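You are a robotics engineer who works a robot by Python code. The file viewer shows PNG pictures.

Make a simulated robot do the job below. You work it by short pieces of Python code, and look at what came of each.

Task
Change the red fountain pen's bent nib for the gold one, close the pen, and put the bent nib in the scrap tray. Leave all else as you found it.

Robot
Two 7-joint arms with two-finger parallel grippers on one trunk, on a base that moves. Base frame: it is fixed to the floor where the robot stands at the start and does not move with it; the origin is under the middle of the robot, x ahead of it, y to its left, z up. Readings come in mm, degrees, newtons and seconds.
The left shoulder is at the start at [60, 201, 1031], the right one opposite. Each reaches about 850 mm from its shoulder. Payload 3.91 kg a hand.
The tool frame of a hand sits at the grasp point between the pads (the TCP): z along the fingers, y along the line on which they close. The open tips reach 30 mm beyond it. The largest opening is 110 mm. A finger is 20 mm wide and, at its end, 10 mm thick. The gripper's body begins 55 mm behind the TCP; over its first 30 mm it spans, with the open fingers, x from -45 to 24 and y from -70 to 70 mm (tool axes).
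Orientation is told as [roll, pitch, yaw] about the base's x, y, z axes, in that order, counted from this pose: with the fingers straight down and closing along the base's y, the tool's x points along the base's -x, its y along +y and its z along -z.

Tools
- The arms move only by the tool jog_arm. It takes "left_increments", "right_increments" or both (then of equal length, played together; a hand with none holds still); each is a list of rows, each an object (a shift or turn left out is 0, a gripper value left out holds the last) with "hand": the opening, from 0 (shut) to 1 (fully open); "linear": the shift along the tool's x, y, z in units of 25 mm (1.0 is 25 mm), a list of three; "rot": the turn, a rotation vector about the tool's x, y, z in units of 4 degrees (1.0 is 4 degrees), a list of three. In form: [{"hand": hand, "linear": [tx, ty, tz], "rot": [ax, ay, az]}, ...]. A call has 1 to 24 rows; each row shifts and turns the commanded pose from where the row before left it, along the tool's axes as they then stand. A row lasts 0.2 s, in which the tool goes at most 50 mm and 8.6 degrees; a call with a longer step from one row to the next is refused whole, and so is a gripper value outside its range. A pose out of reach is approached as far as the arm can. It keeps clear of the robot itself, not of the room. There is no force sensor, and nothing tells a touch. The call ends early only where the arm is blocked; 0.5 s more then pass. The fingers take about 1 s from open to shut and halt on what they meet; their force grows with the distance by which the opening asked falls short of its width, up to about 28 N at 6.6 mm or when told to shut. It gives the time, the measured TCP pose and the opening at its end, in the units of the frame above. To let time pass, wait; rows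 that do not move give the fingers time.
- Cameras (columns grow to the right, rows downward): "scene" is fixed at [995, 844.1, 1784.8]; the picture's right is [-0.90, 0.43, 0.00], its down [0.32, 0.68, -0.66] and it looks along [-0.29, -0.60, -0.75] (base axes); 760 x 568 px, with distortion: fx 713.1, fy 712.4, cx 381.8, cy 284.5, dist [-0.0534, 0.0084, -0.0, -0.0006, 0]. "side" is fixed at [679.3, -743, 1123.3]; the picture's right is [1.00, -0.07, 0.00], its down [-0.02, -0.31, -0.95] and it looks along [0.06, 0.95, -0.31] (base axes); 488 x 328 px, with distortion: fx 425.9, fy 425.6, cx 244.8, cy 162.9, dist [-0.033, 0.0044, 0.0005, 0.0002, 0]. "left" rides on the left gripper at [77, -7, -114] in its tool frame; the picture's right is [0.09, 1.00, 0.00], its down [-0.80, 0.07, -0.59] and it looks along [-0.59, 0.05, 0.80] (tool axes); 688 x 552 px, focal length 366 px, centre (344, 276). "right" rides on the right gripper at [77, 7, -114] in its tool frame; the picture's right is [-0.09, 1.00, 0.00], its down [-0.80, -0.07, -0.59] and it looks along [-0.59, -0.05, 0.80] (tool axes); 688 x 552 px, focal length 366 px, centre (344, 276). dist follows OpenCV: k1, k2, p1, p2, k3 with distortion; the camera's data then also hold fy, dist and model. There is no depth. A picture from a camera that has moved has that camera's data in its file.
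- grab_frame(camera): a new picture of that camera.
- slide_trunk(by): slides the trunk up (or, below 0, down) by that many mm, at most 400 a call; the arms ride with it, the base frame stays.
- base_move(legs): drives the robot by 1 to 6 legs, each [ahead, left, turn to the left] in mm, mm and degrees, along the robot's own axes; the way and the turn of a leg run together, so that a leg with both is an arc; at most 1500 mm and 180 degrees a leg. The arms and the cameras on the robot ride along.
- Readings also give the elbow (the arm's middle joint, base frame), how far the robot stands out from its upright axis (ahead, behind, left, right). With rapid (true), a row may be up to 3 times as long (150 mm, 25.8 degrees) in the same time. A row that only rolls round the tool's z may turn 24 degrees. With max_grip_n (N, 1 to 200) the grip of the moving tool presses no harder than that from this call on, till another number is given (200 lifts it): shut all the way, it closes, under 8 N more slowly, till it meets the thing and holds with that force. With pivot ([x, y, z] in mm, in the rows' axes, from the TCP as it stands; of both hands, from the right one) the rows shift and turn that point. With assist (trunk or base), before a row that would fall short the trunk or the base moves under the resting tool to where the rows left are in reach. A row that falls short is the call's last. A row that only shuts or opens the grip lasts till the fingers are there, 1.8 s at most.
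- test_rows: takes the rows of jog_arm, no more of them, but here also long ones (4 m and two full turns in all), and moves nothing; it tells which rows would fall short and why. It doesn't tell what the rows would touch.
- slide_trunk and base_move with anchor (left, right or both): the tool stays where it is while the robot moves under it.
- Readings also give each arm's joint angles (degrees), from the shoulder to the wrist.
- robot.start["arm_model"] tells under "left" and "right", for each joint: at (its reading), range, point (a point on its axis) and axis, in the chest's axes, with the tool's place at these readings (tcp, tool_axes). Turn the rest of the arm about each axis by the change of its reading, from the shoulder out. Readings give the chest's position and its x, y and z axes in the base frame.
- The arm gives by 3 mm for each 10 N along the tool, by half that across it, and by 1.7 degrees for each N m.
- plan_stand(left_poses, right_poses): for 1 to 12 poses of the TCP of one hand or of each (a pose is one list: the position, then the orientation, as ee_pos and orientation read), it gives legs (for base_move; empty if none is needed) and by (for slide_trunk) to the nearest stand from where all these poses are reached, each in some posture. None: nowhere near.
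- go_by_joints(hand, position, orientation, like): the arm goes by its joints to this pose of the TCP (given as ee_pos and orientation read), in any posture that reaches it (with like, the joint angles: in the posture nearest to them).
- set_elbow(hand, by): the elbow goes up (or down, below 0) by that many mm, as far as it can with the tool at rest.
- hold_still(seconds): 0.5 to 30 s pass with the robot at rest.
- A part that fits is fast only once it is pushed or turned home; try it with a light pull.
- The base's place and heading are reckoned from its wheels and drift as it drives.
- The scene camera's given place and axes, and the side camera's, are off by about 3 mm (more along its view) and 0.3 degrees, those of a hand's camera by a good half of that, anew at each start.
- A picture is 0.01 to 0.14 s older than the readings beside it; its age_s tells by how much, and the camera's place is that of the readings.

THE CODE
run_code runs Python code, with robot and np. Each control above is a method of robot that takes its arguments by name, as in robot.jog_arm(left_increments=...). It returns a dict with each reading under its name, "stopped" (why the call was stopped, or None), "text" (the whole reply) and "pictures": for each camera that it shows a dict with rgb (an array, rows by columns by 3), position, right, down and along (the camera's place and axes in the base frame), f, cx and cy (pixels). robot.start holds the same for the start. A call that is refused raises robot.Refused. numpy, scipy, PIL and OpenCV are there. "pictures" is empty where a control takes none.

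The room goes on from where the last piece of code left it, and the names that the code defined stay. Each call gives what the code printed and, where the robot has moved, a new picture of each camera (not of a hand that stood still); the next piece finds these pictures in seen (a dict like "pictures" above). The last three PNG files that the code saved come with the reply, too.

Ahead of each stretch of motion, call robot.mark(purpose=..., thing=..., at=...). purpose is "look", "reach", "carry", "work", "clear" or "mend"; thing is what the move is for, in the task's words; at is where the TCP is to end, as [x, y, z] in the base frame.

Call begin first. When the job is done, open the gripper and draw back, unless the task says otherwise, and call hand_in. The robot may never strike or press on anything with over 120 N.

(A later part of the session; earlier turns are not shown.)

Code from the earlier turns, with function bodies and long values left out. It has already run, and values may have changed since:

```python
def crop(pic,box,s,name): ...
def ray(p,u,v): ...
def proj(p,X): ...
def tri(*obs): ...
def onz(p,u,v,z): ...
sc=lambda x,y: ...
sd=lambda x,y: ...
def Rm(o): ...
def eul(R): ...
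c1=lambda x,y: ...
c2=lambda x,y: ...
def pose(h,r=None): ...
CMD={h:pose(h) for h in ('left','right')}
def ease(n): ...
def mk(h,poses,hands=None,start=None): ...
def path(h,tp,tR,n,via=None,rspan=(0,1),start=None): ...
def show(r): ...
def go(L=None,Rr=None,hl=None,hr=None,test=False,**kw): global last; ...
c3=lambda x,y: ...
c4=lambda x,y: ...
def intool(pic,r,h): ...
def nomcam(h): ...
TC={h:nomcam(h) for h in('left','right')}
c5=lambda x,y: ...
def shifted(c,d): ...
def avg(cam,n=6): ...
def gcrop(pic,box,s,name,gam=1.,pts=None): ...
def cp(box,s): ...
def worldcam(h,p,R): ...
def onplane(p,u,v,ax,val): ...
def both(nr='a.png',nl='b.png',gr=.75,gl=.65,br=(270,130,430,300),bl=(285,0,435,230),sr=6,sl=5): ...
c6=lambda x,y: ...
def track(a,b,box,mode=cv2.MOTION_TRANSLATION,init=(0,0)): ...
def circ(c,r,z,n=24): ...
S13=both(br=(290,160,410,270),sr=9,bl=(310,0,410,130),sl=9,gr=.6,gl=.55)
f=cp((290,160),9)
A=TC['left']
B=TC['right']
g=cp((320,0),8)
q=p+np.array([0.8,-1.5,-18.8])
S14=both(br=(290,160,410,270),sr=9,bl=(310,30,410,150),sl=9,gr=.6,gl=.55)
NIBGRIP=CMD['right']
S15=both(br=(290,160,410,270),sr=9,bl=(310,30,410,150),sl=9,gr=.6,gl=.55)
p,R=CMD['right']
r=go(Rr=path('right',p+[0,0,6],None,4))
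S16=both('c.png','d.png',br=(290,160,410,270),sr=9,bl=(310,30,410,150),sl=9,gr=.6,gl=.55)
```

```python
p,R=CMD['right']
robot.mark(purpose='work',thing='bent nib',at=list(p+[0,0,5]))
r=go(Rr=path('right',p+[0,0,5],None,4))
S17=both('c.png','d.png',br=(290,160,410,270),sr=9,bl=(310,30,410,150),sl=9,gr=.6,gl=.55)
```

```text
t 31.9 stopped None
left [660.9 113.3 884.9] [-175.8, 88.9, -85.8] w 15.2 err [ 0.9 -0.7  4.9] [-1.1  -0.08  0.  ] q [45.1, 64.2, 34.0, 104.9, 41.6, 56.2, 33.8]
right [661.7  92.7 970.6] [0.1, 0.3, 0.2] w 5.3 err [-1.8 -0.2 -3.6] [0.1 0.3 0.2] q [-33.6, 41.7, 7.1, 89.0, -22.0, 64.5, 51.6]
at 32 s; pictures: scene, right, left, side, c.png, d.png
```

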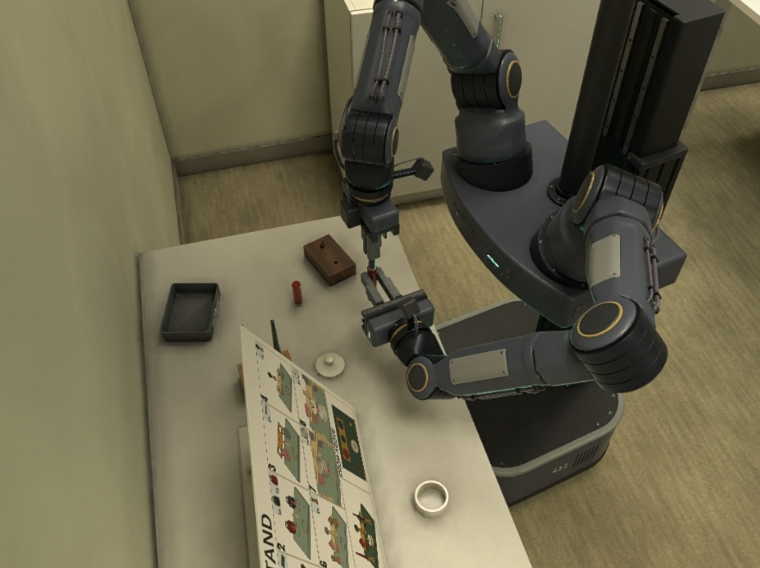

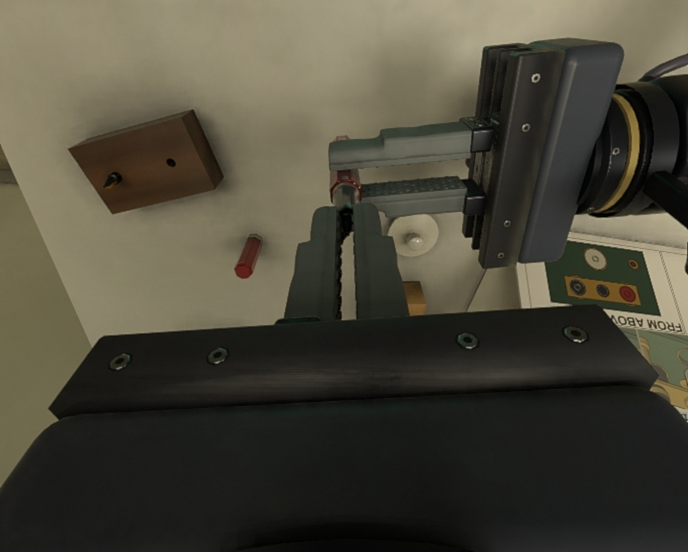

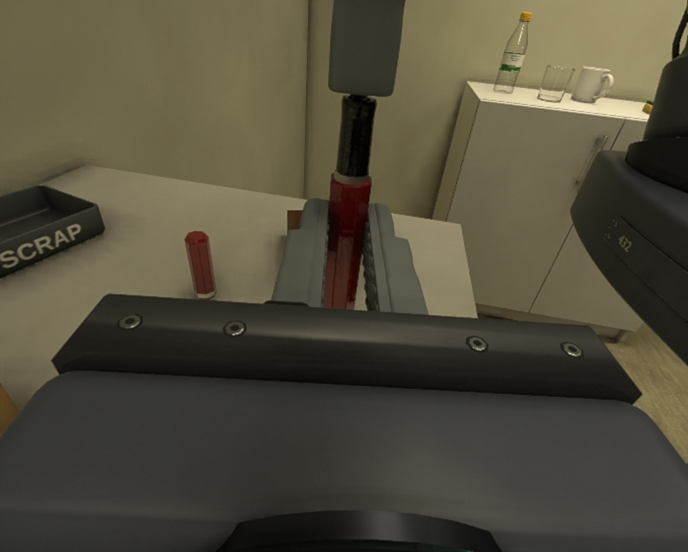

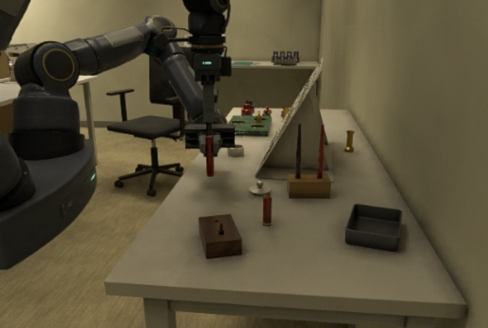

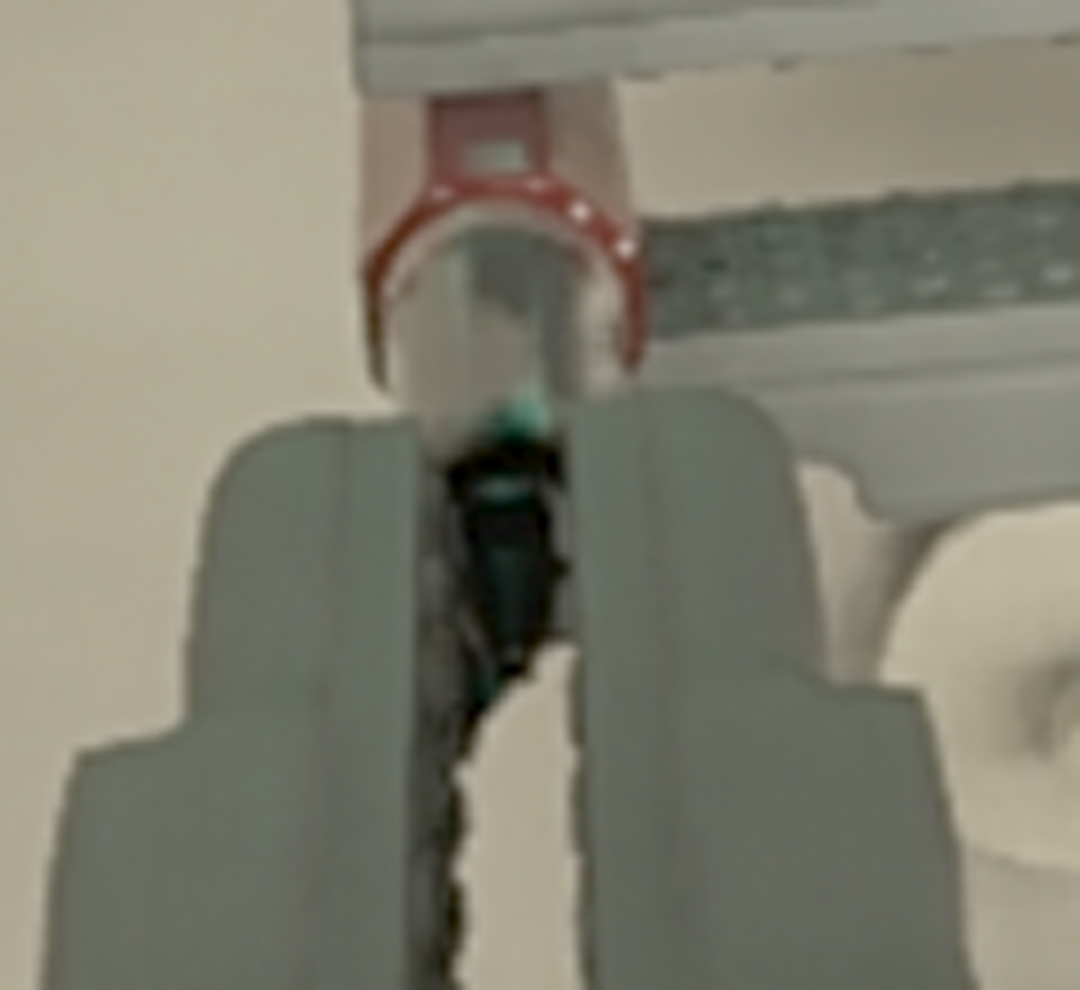

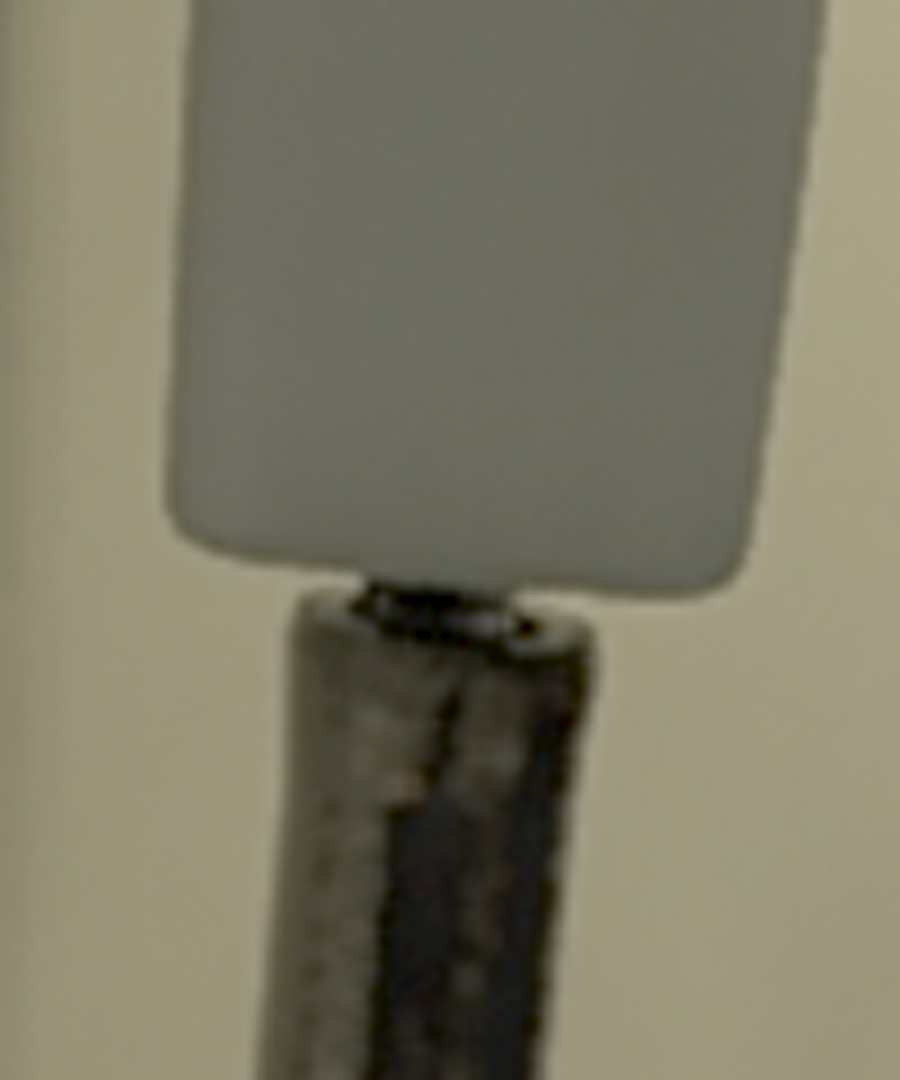

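```python
p0=NIBGRIP[0]
robot.mark(purpose='work',thing='bent nib',at=list(p0+[0,0,2]))
a=path('right',p0+[0,0,2],None,3)
b=path('right',p0+[0,0,2],Rm([0,0,45]),6,start=a[-1])
r=go(Rr=a+b)
S18=both('c.png','d.png',br=(290,160,410,270),sr=9,bl=(310,30,410,150),sl=9,gr=.6,gl=.55)
```

```text
t 34.1 stopped None
left [661.5 113.7 879.5] [29.7, 89.7, 120.1] w 15.2 err [ 1.5 -0.3 -0.5] [0.26 0.15 0.4 ] q [45.0, 64.1, 33.5, 104.9, 41.3, 55.5, 33.8]
right [662.   92.4 965.5] [0.3, 0.0, 45.1] w 5.3 err [-1.5 -0.5  0.3] [0.21 0.21 0.1 ] q [-27.1, 43.1, 16.6, 89.4, -28.8, 65.6, 11.5]
at 34 s; pictures: scene, right, left, side, c.png, d.png
```

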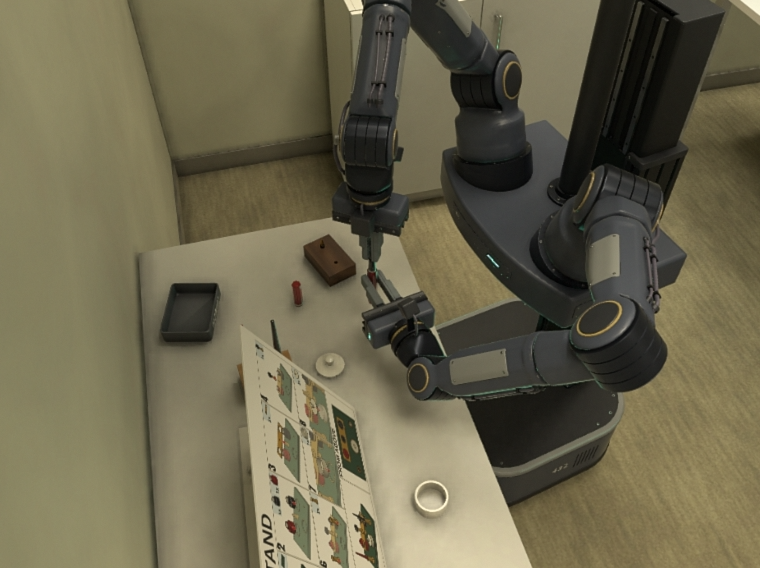

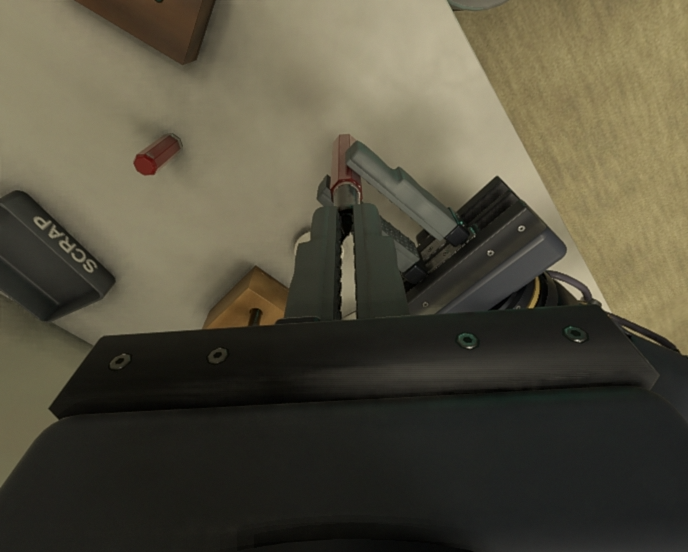

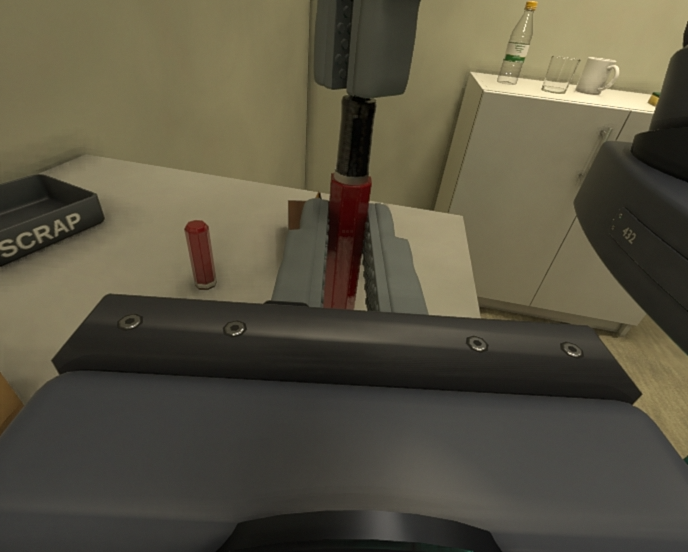

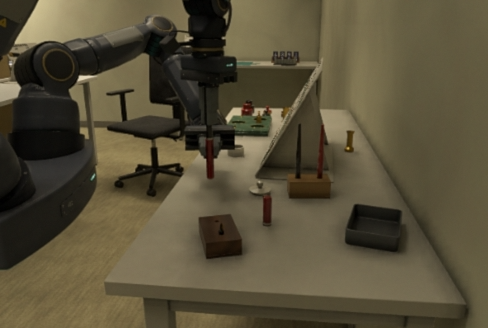

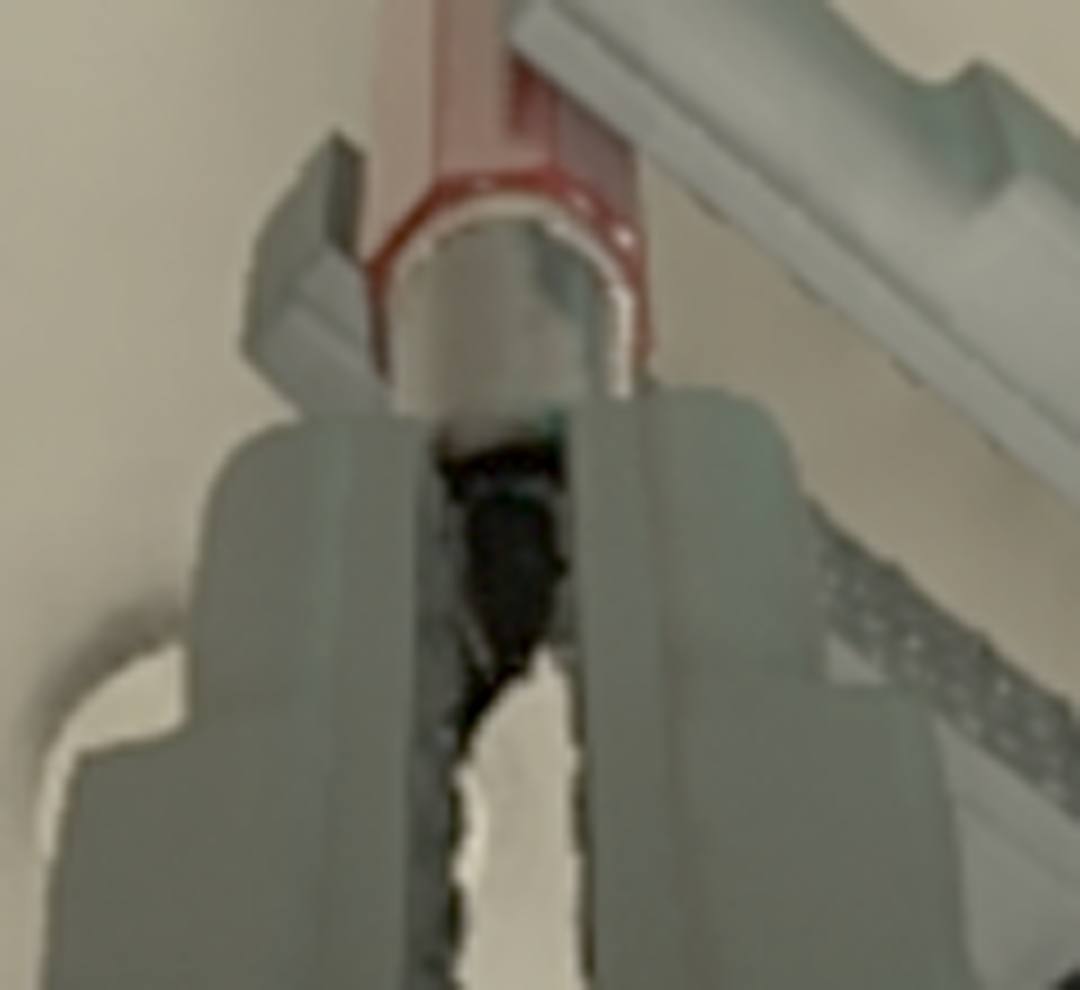

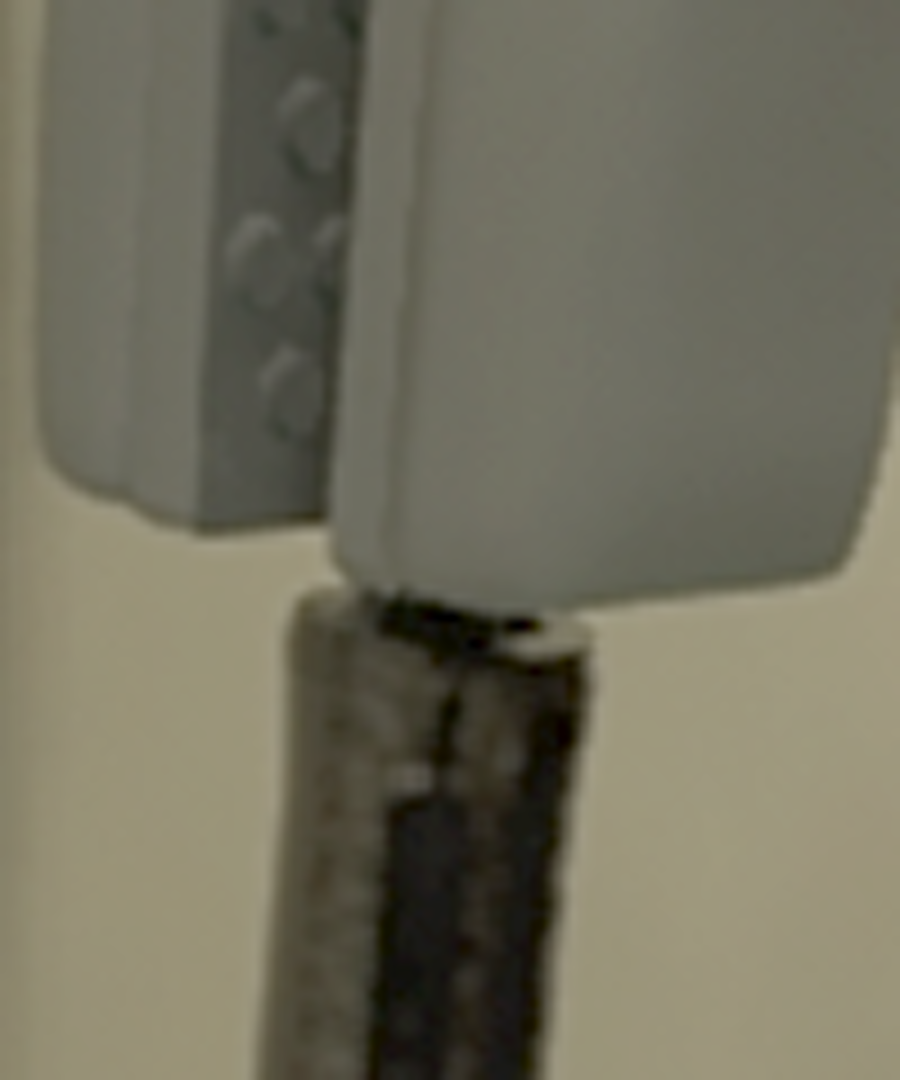

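```python
def spin(h,y0,y1,pa,pb,n):
    s=ease(n);return [(pa+(pb-pa)*t,Rm([0,0,y0+(y1-y0)*t])) for t in s]
robot.mark(purpose='work',thing='bent nib',at=list(p0+[0,0,3]))
b=spin('right',45,180,p0+[0,0,2],p0+[0,0,3],18)
go(Rr=b,test=True)
r=go(Rr=b)
S19=both('c.png','d.png',br=(290,160,410,270),sr=9,bl=(310,30,410,150),sl=9,gr=.6,gl=.55)
```

```text
right_increments max step 0.1 9.4
every row is in reach
t 38.0 stopped None
left [660.3 114.3 881.5] [107.6, 89.8, -162.2] w 15.2 err [0.3 0.3 1.5] [-0.06  0.19  0.2 ] q [45.0, 64.2, 33.5, 104.9, 41.3, 55.6, 33.8]
right [662.4  92.3 965.2] [0.1, -0.2, -179.8] w 5.3 err [-1.1 -0.6 -1. ] [-0.1  0.2  0.2] q [-10.0, 50.6, 44.5, 89.3, -48.2, 75.8, -110.2]
at 38 s; pictures: scene, right, left, side, c.png, d.png
```

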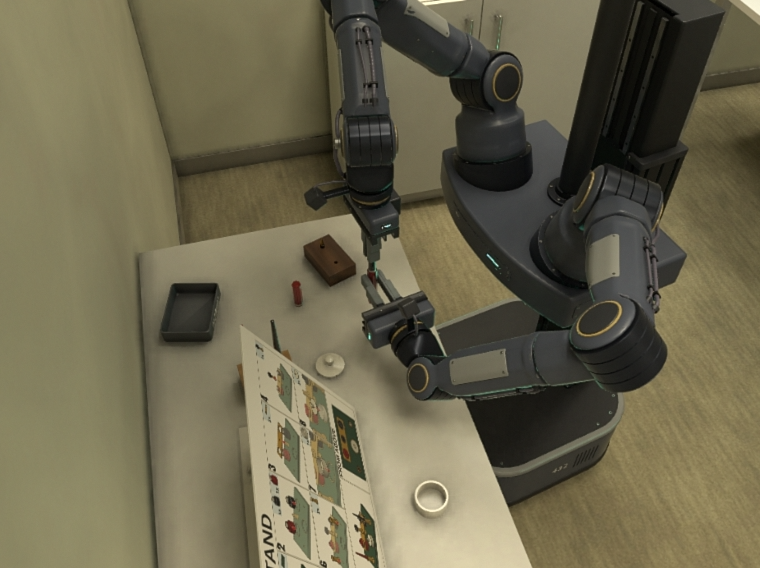

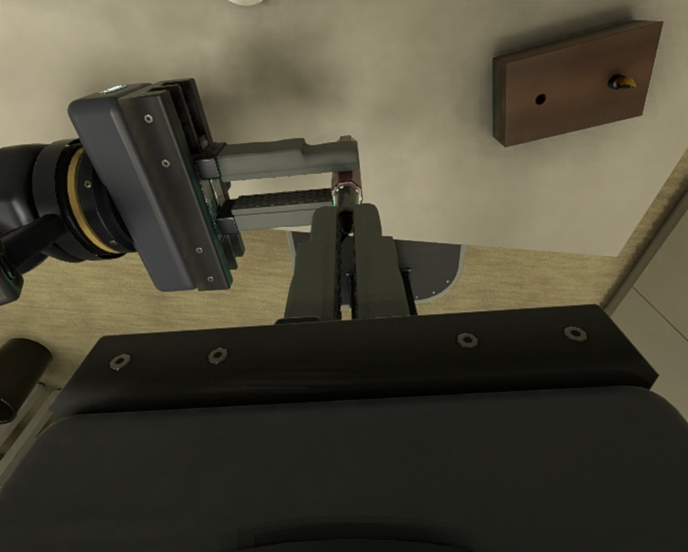

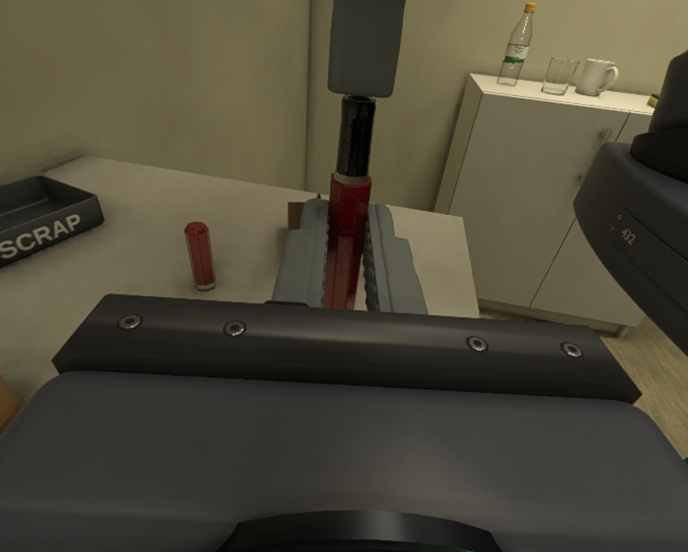

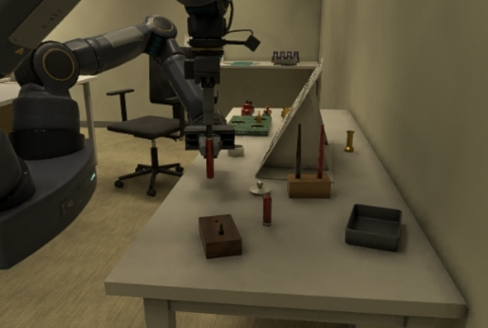

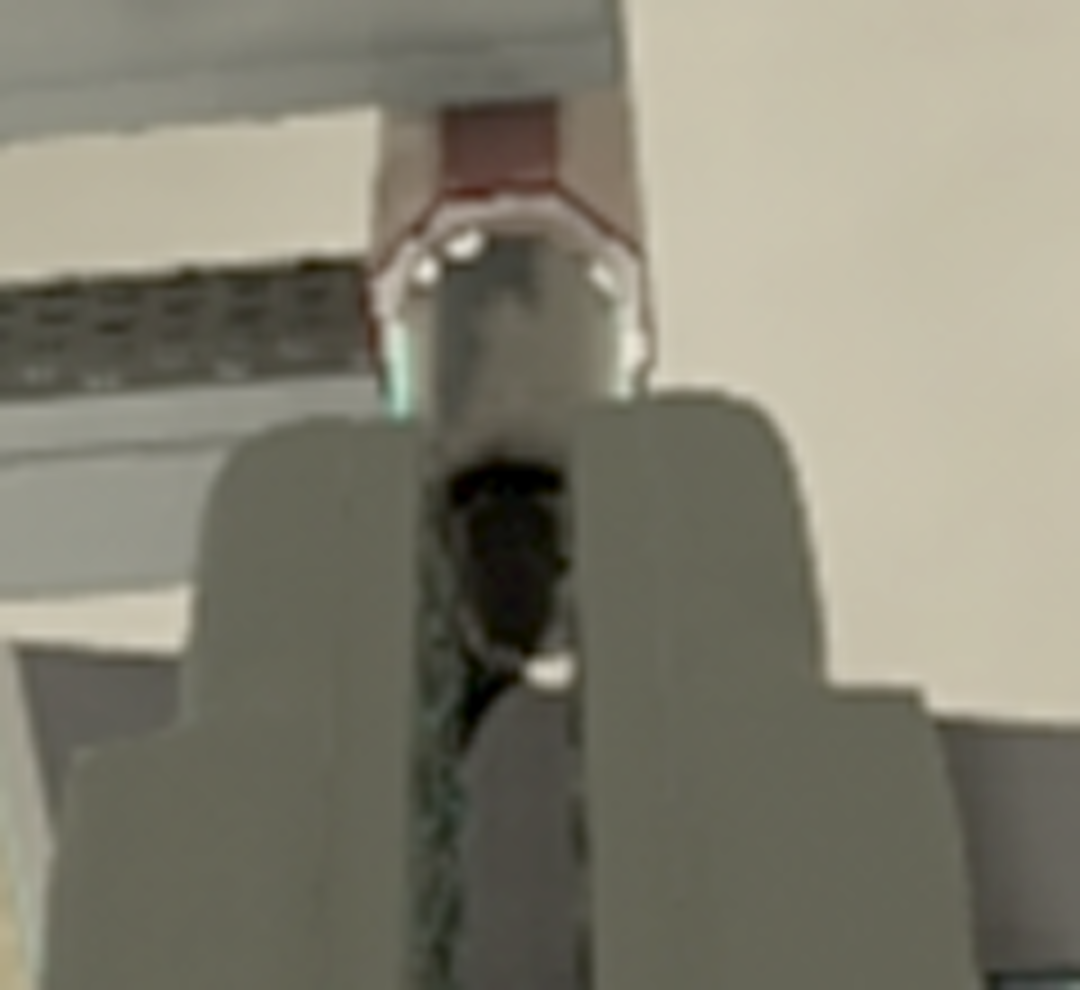

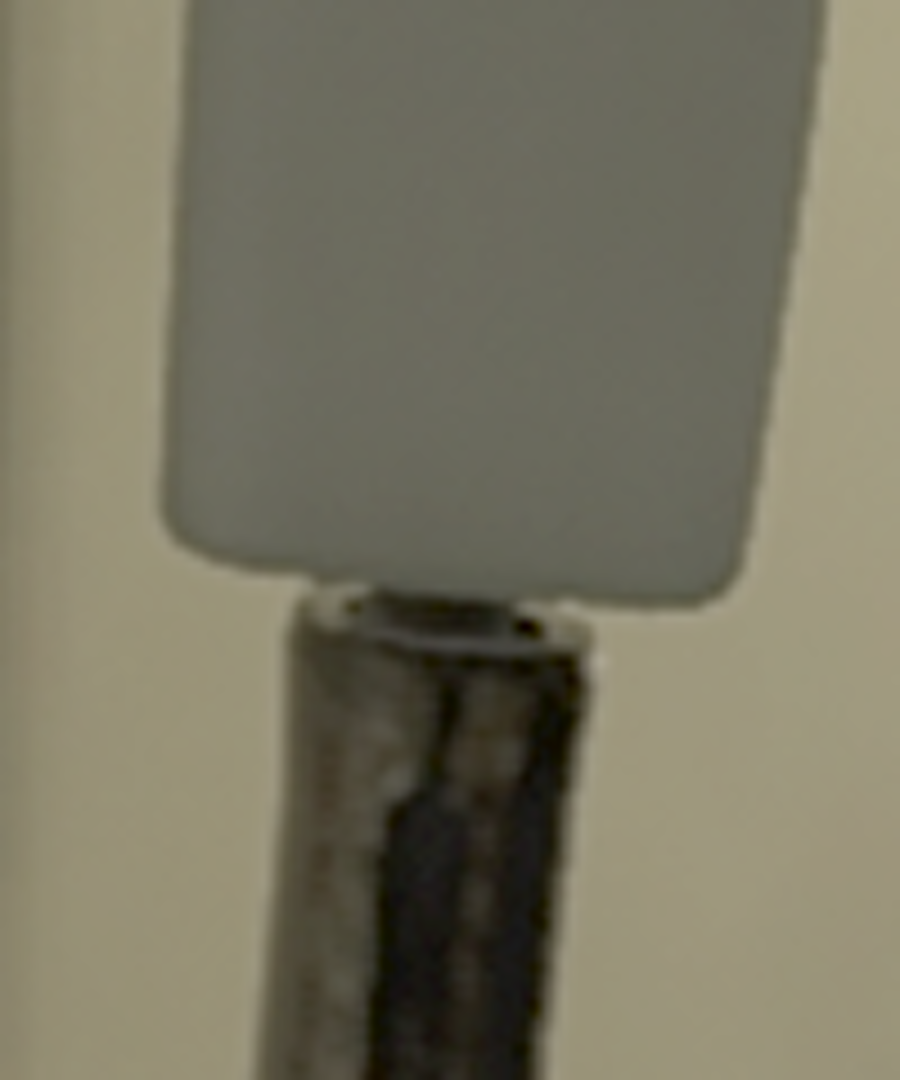

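```python
def edge_v(pic,u0,u1,v0,v1):
    g=pic['rgb'].astype(float).mean(2)[v0:v1,u0:u1].mean(1)
    a,b=g[:2].mean(),g[-2:].mean()
    return v0-.5+np.sum((b-g)/(b-a))
for nm,S in dict(S14=S14,S15=S15,S16=S16,S17=S17,S19=S19).items():
    L=S['left']
    print(nm,'finger edge',round(edge_v(L,380,386,90,108),2),round(edge_v(L,336,340,86,104),2),'cap shift',track(S14['left'],L,(180,214,220,292),init=(0,{'S16':5,'S17':10}.get(nm,0))),'bottle',track(S14['left'],L,(495,30,535,90),init=(0,{'S16':4,'S17':9}.get(nm,0))),'barrel',track(S14['left'],L,(334,165,372,195)))
gcrop(avg('right',10),(595,60,650,105),18,'a.png',.5)
gcrop(S13['left'],(300,180,340,215),20,'b.png',.5)
```

```text
S14 finger edge 104.12 100.1 cap shift [-0.   -0.01  1.  ] bottle [0.01 0.   1.  ] barrel [-0.08 -0.01  1.  ]
S15 finger edge 99.85 96.3 cap shift [-0.13 -0.54  1.  ] bottle [ 0.07 -0.53  1.  ] barrel [-0.08 -0.05  1.  ]
S16 finger edge 97.5 93.68 cap shift [0.21 5.25 1.  ] bottle [-1.65  4.31  0.99] barrel [-0.06 -0.03  1.  ]
S17 finger edge 96.4 92.55 cap shift [0.75 9.89 0.96] bottle [-4.35  9.23  0.99] barrel [-0.08  0.    0.99]
S19 finger edge 97.73 93.56 cap shift [0.54 1.43 1.  ] bottle [-0.64  1.59  0.99] barrel [-0.18 -0.05  1.  ]
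at 38 s; pictures: a.png, b.png
```

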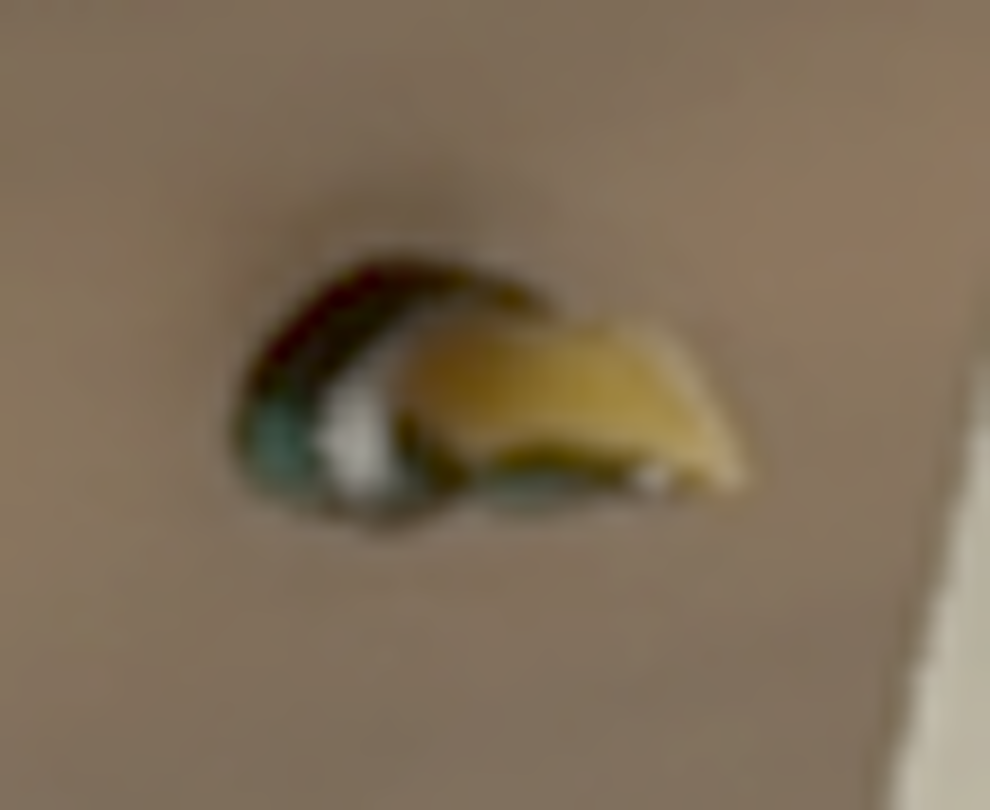

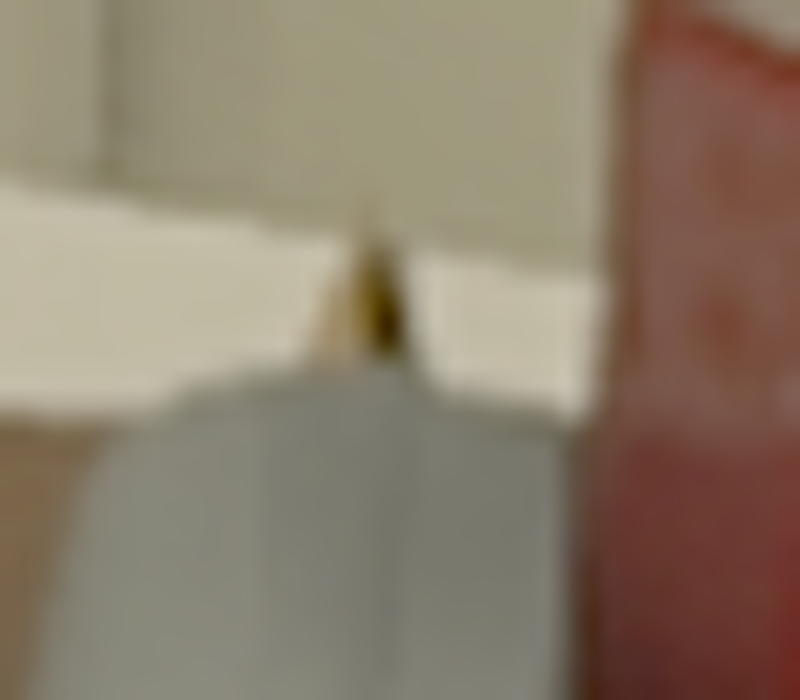

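```python
robot.mark(purpose='work',thing='bent nib',at=list(p0+[0,0,17]))
b=spin('right',180,205,p0+[0,0,3],p0+[0,0,17],8)
go(Rr=b,test=True)
r=go(Rr=b)
S20=both('c.png','d.png',br=(290,160,410,270),sr=9,bl=(310,10,410,130),sl=9,gr=.6,gl=.55)
```

```text
right_increments max step 2.2 3.9
every row is in reach
t 40.6 stopped None
left [661.2 114.6 880.1] [-8.3, 89.8, 81.8] w 15.2 err [1.2 0.6 0.1] [ 0.2  -0.03  0.1 ] q [44.9, 64.1, 33.4, 104.9, 41.1, 55.5, 33.7]
right [660.4  91.8 979.8] [-0.2, -0.1, -154.9] w 0.2 err [-3.1 -1.1 -0.4] [0.14 0.18 0.1 ] q [-7.9, 51.2, 49.4, 88.7, -50.0, 79.2, -133.9]
at 41 s; pictures: scene, right, left, side, c.png, d.png
```

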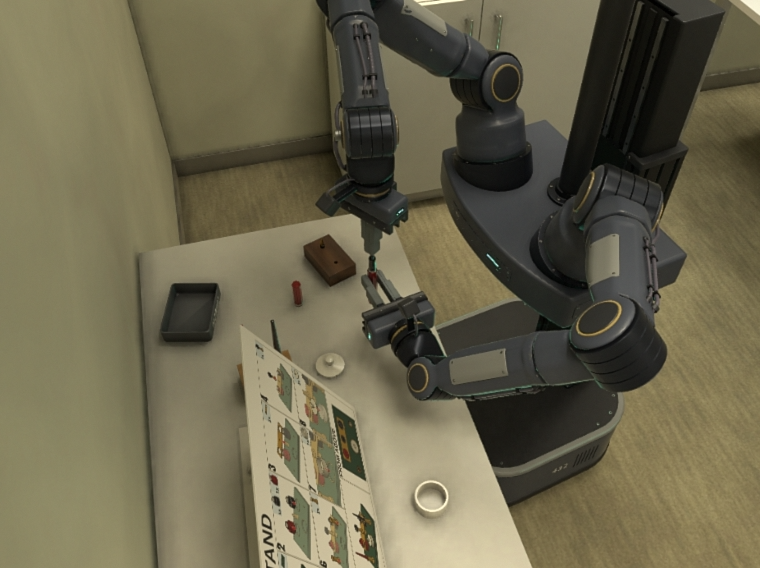

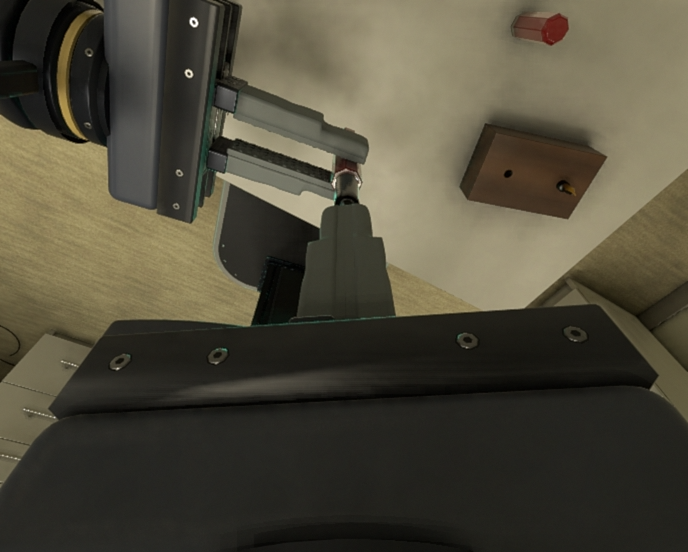

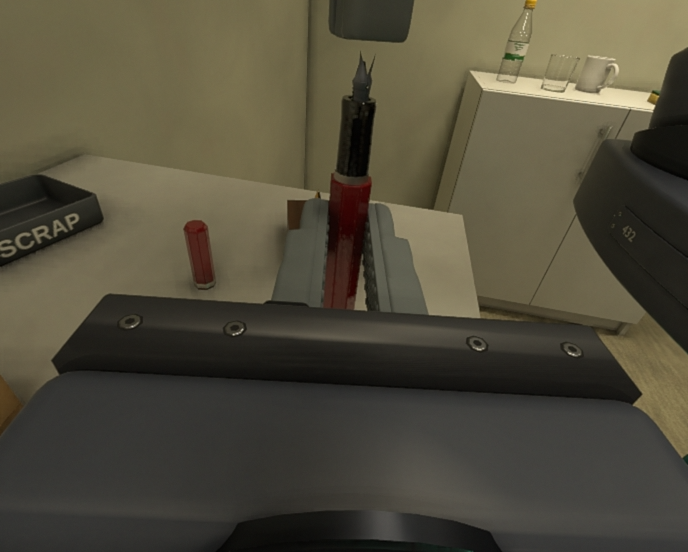

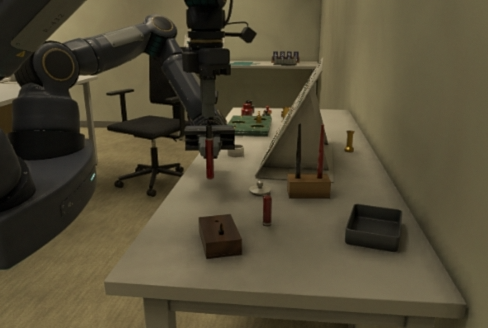

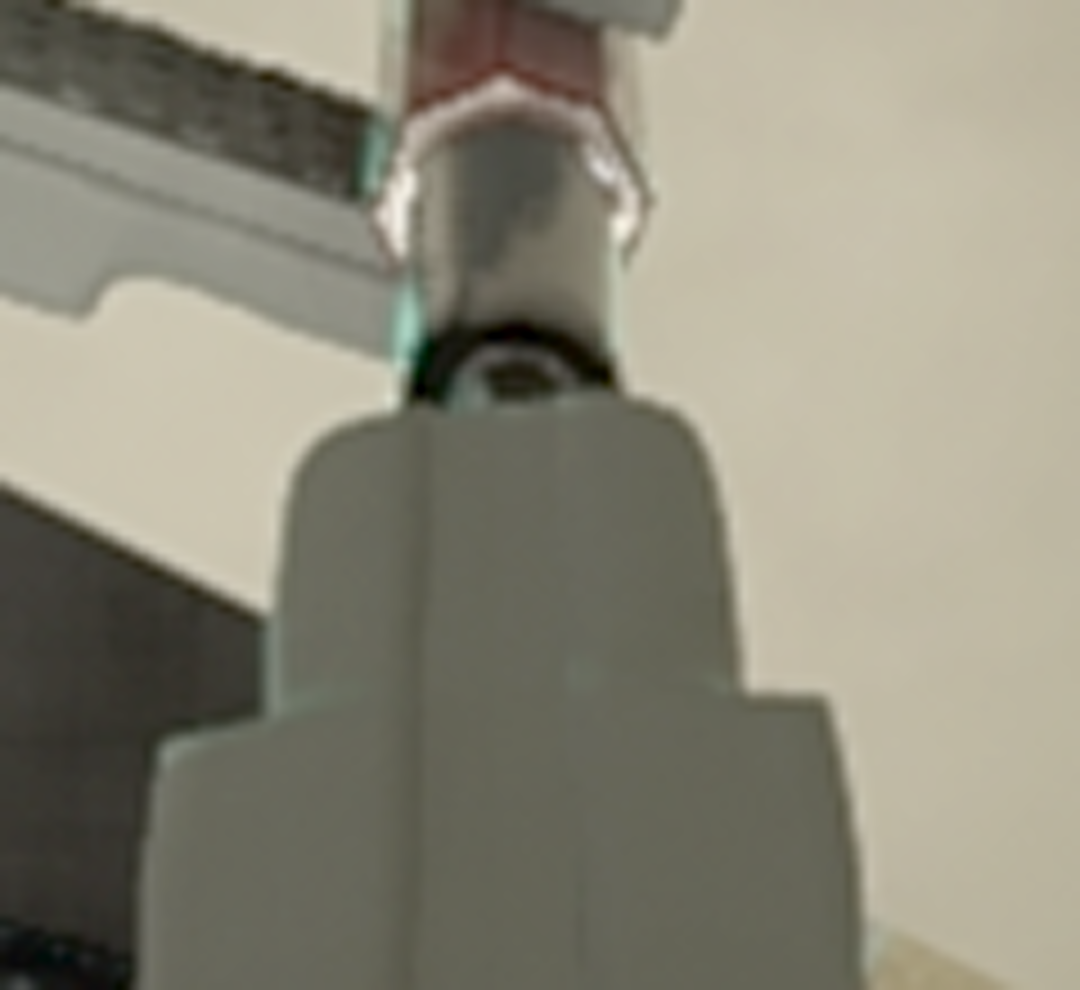

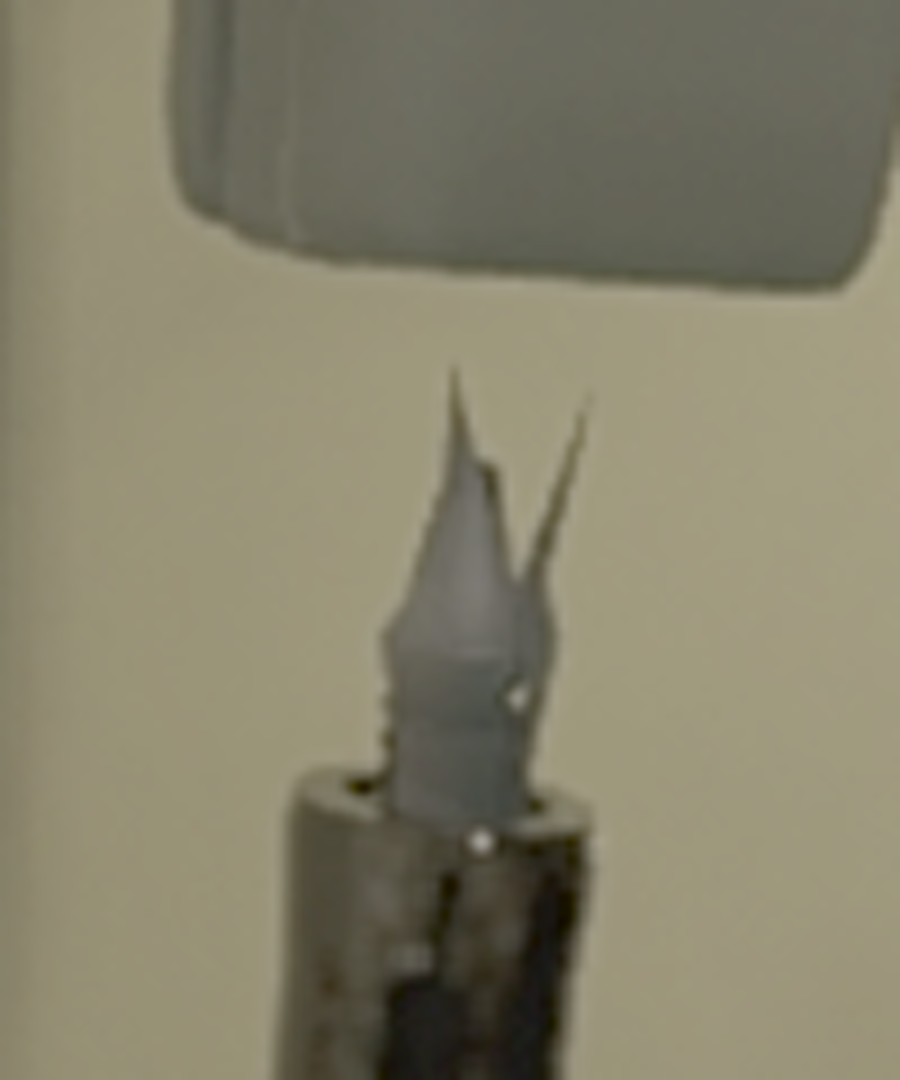

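```python
g=cp((310,30),9)
print('tip corner at 45deg',onz(A,*g(200,532),28.2))
ga=cp((310,0),9);gb=cp((310,10),9)
print('before',[onz(A,*ga(*q),23) for q in[(478,563),(368,735),(545,738),(392,440),(530,467)]])
print('after',[onz(A,*gb(*q),23) for q in[(485,462),(385,637),(555,640),(455,365),(590,395)]])
_mk=mk
def mk(h,poses,hands=None,start=None):
    rows=_mk(h,poses,hands,start)
    for r_ in rows:
        r_['linear']=[0. if abs(x)<1e-7 else x for x in r_['linear']];r_['rot']=[0. if abs(x)<1e-7 else x for x in r_['rot']]
    return rows
def roll(y0,y1,p,mx=23.):
    n=int(np.ceil(abs(y1-y0)/mx))+1
    w=np.ones(n);w[0]=w[-1]=.5;s=np.cumsum(w)/w.sum()
    return [(p,Rm([0,0,y0+(y1-y0)*t])) for t in s]
pa=CMD['right'][0]
back=roll(205,-100,pa)+spin('right',-100,-120,pa,p0+[0,0,.2],4)
print(len(back));go(Rr=back,test=True)
```

```text
tip corner at 45deg [53.5 -9.  28.2]
before [array([63. ,  0.5, 23. ]), array([57.1, -2.9, 23. ]), array([57.6,  3.6, 23. ]), array([66.5, -3. , 23. ]), array([66.1,  2. , 23. ])]
after [array([63.3,  0.7, 23. ]), array([57.4, -2.3, 23. ]), array([57.9,  4. , 23. ]), array([66.2, -0.7, 23. ]), array([65.7,  4.2, 23. ])]
19
right_increments max step 5.0 21.8
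every row is in reach
at 41 s; pictures: scene, side
```

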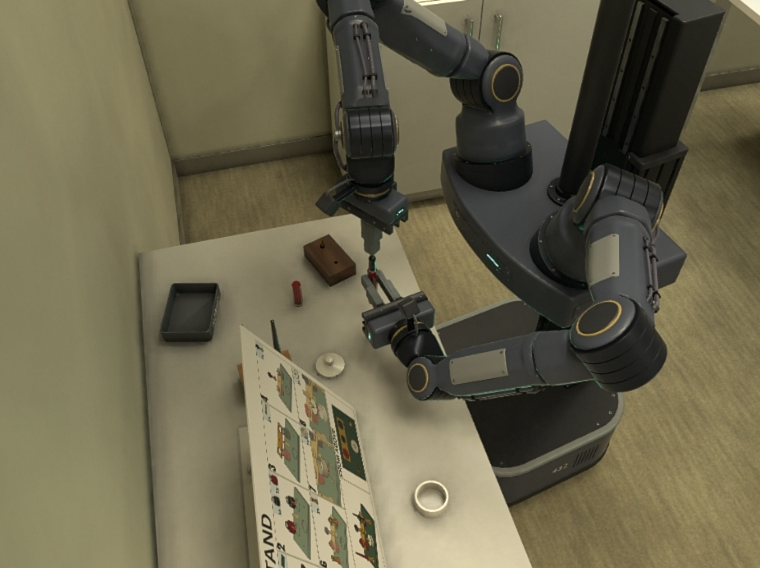

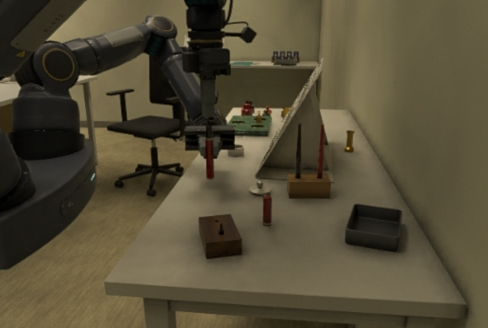

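```python
pg=p0+[0,0,-.2]
back=roll(205,-100,pa)+spin('right',-100,-120,pa,pg,4)
robot.mark(purpose='mend',thing='bent nib',at=list(pg))
r=go(Rr=back,hr=[.15]*len(back))
S21=both('c.png','d.png',br=(290,160,410,270),sr=9,bl=(310,10,410,130),sl=9,gr=.6,gl=.55)
```

```text
t 45.5 stopped None
left [661.2 114.8 880.1] [-8.5, 89.9, 81.7] w 15.2 err [1.2 0.8 0.1] [ 0.1  -0.01  0.2 ] q [44.9, 64.0, 33.5, 105.0, 41.2, 55.5, 33.8]
right [661.8  91.9 962.8] [0.1, 0.1, -119.7] w 16.2 err [-1.7 -1.  -0.2] [ 0.04 -0.14  0.3 ] q [-52.1, 43.7, -20.6, 89.6, -2.6, 60.3, 156.7]
at 46 s; pictures: scene, right, side, c.png, d.png
```

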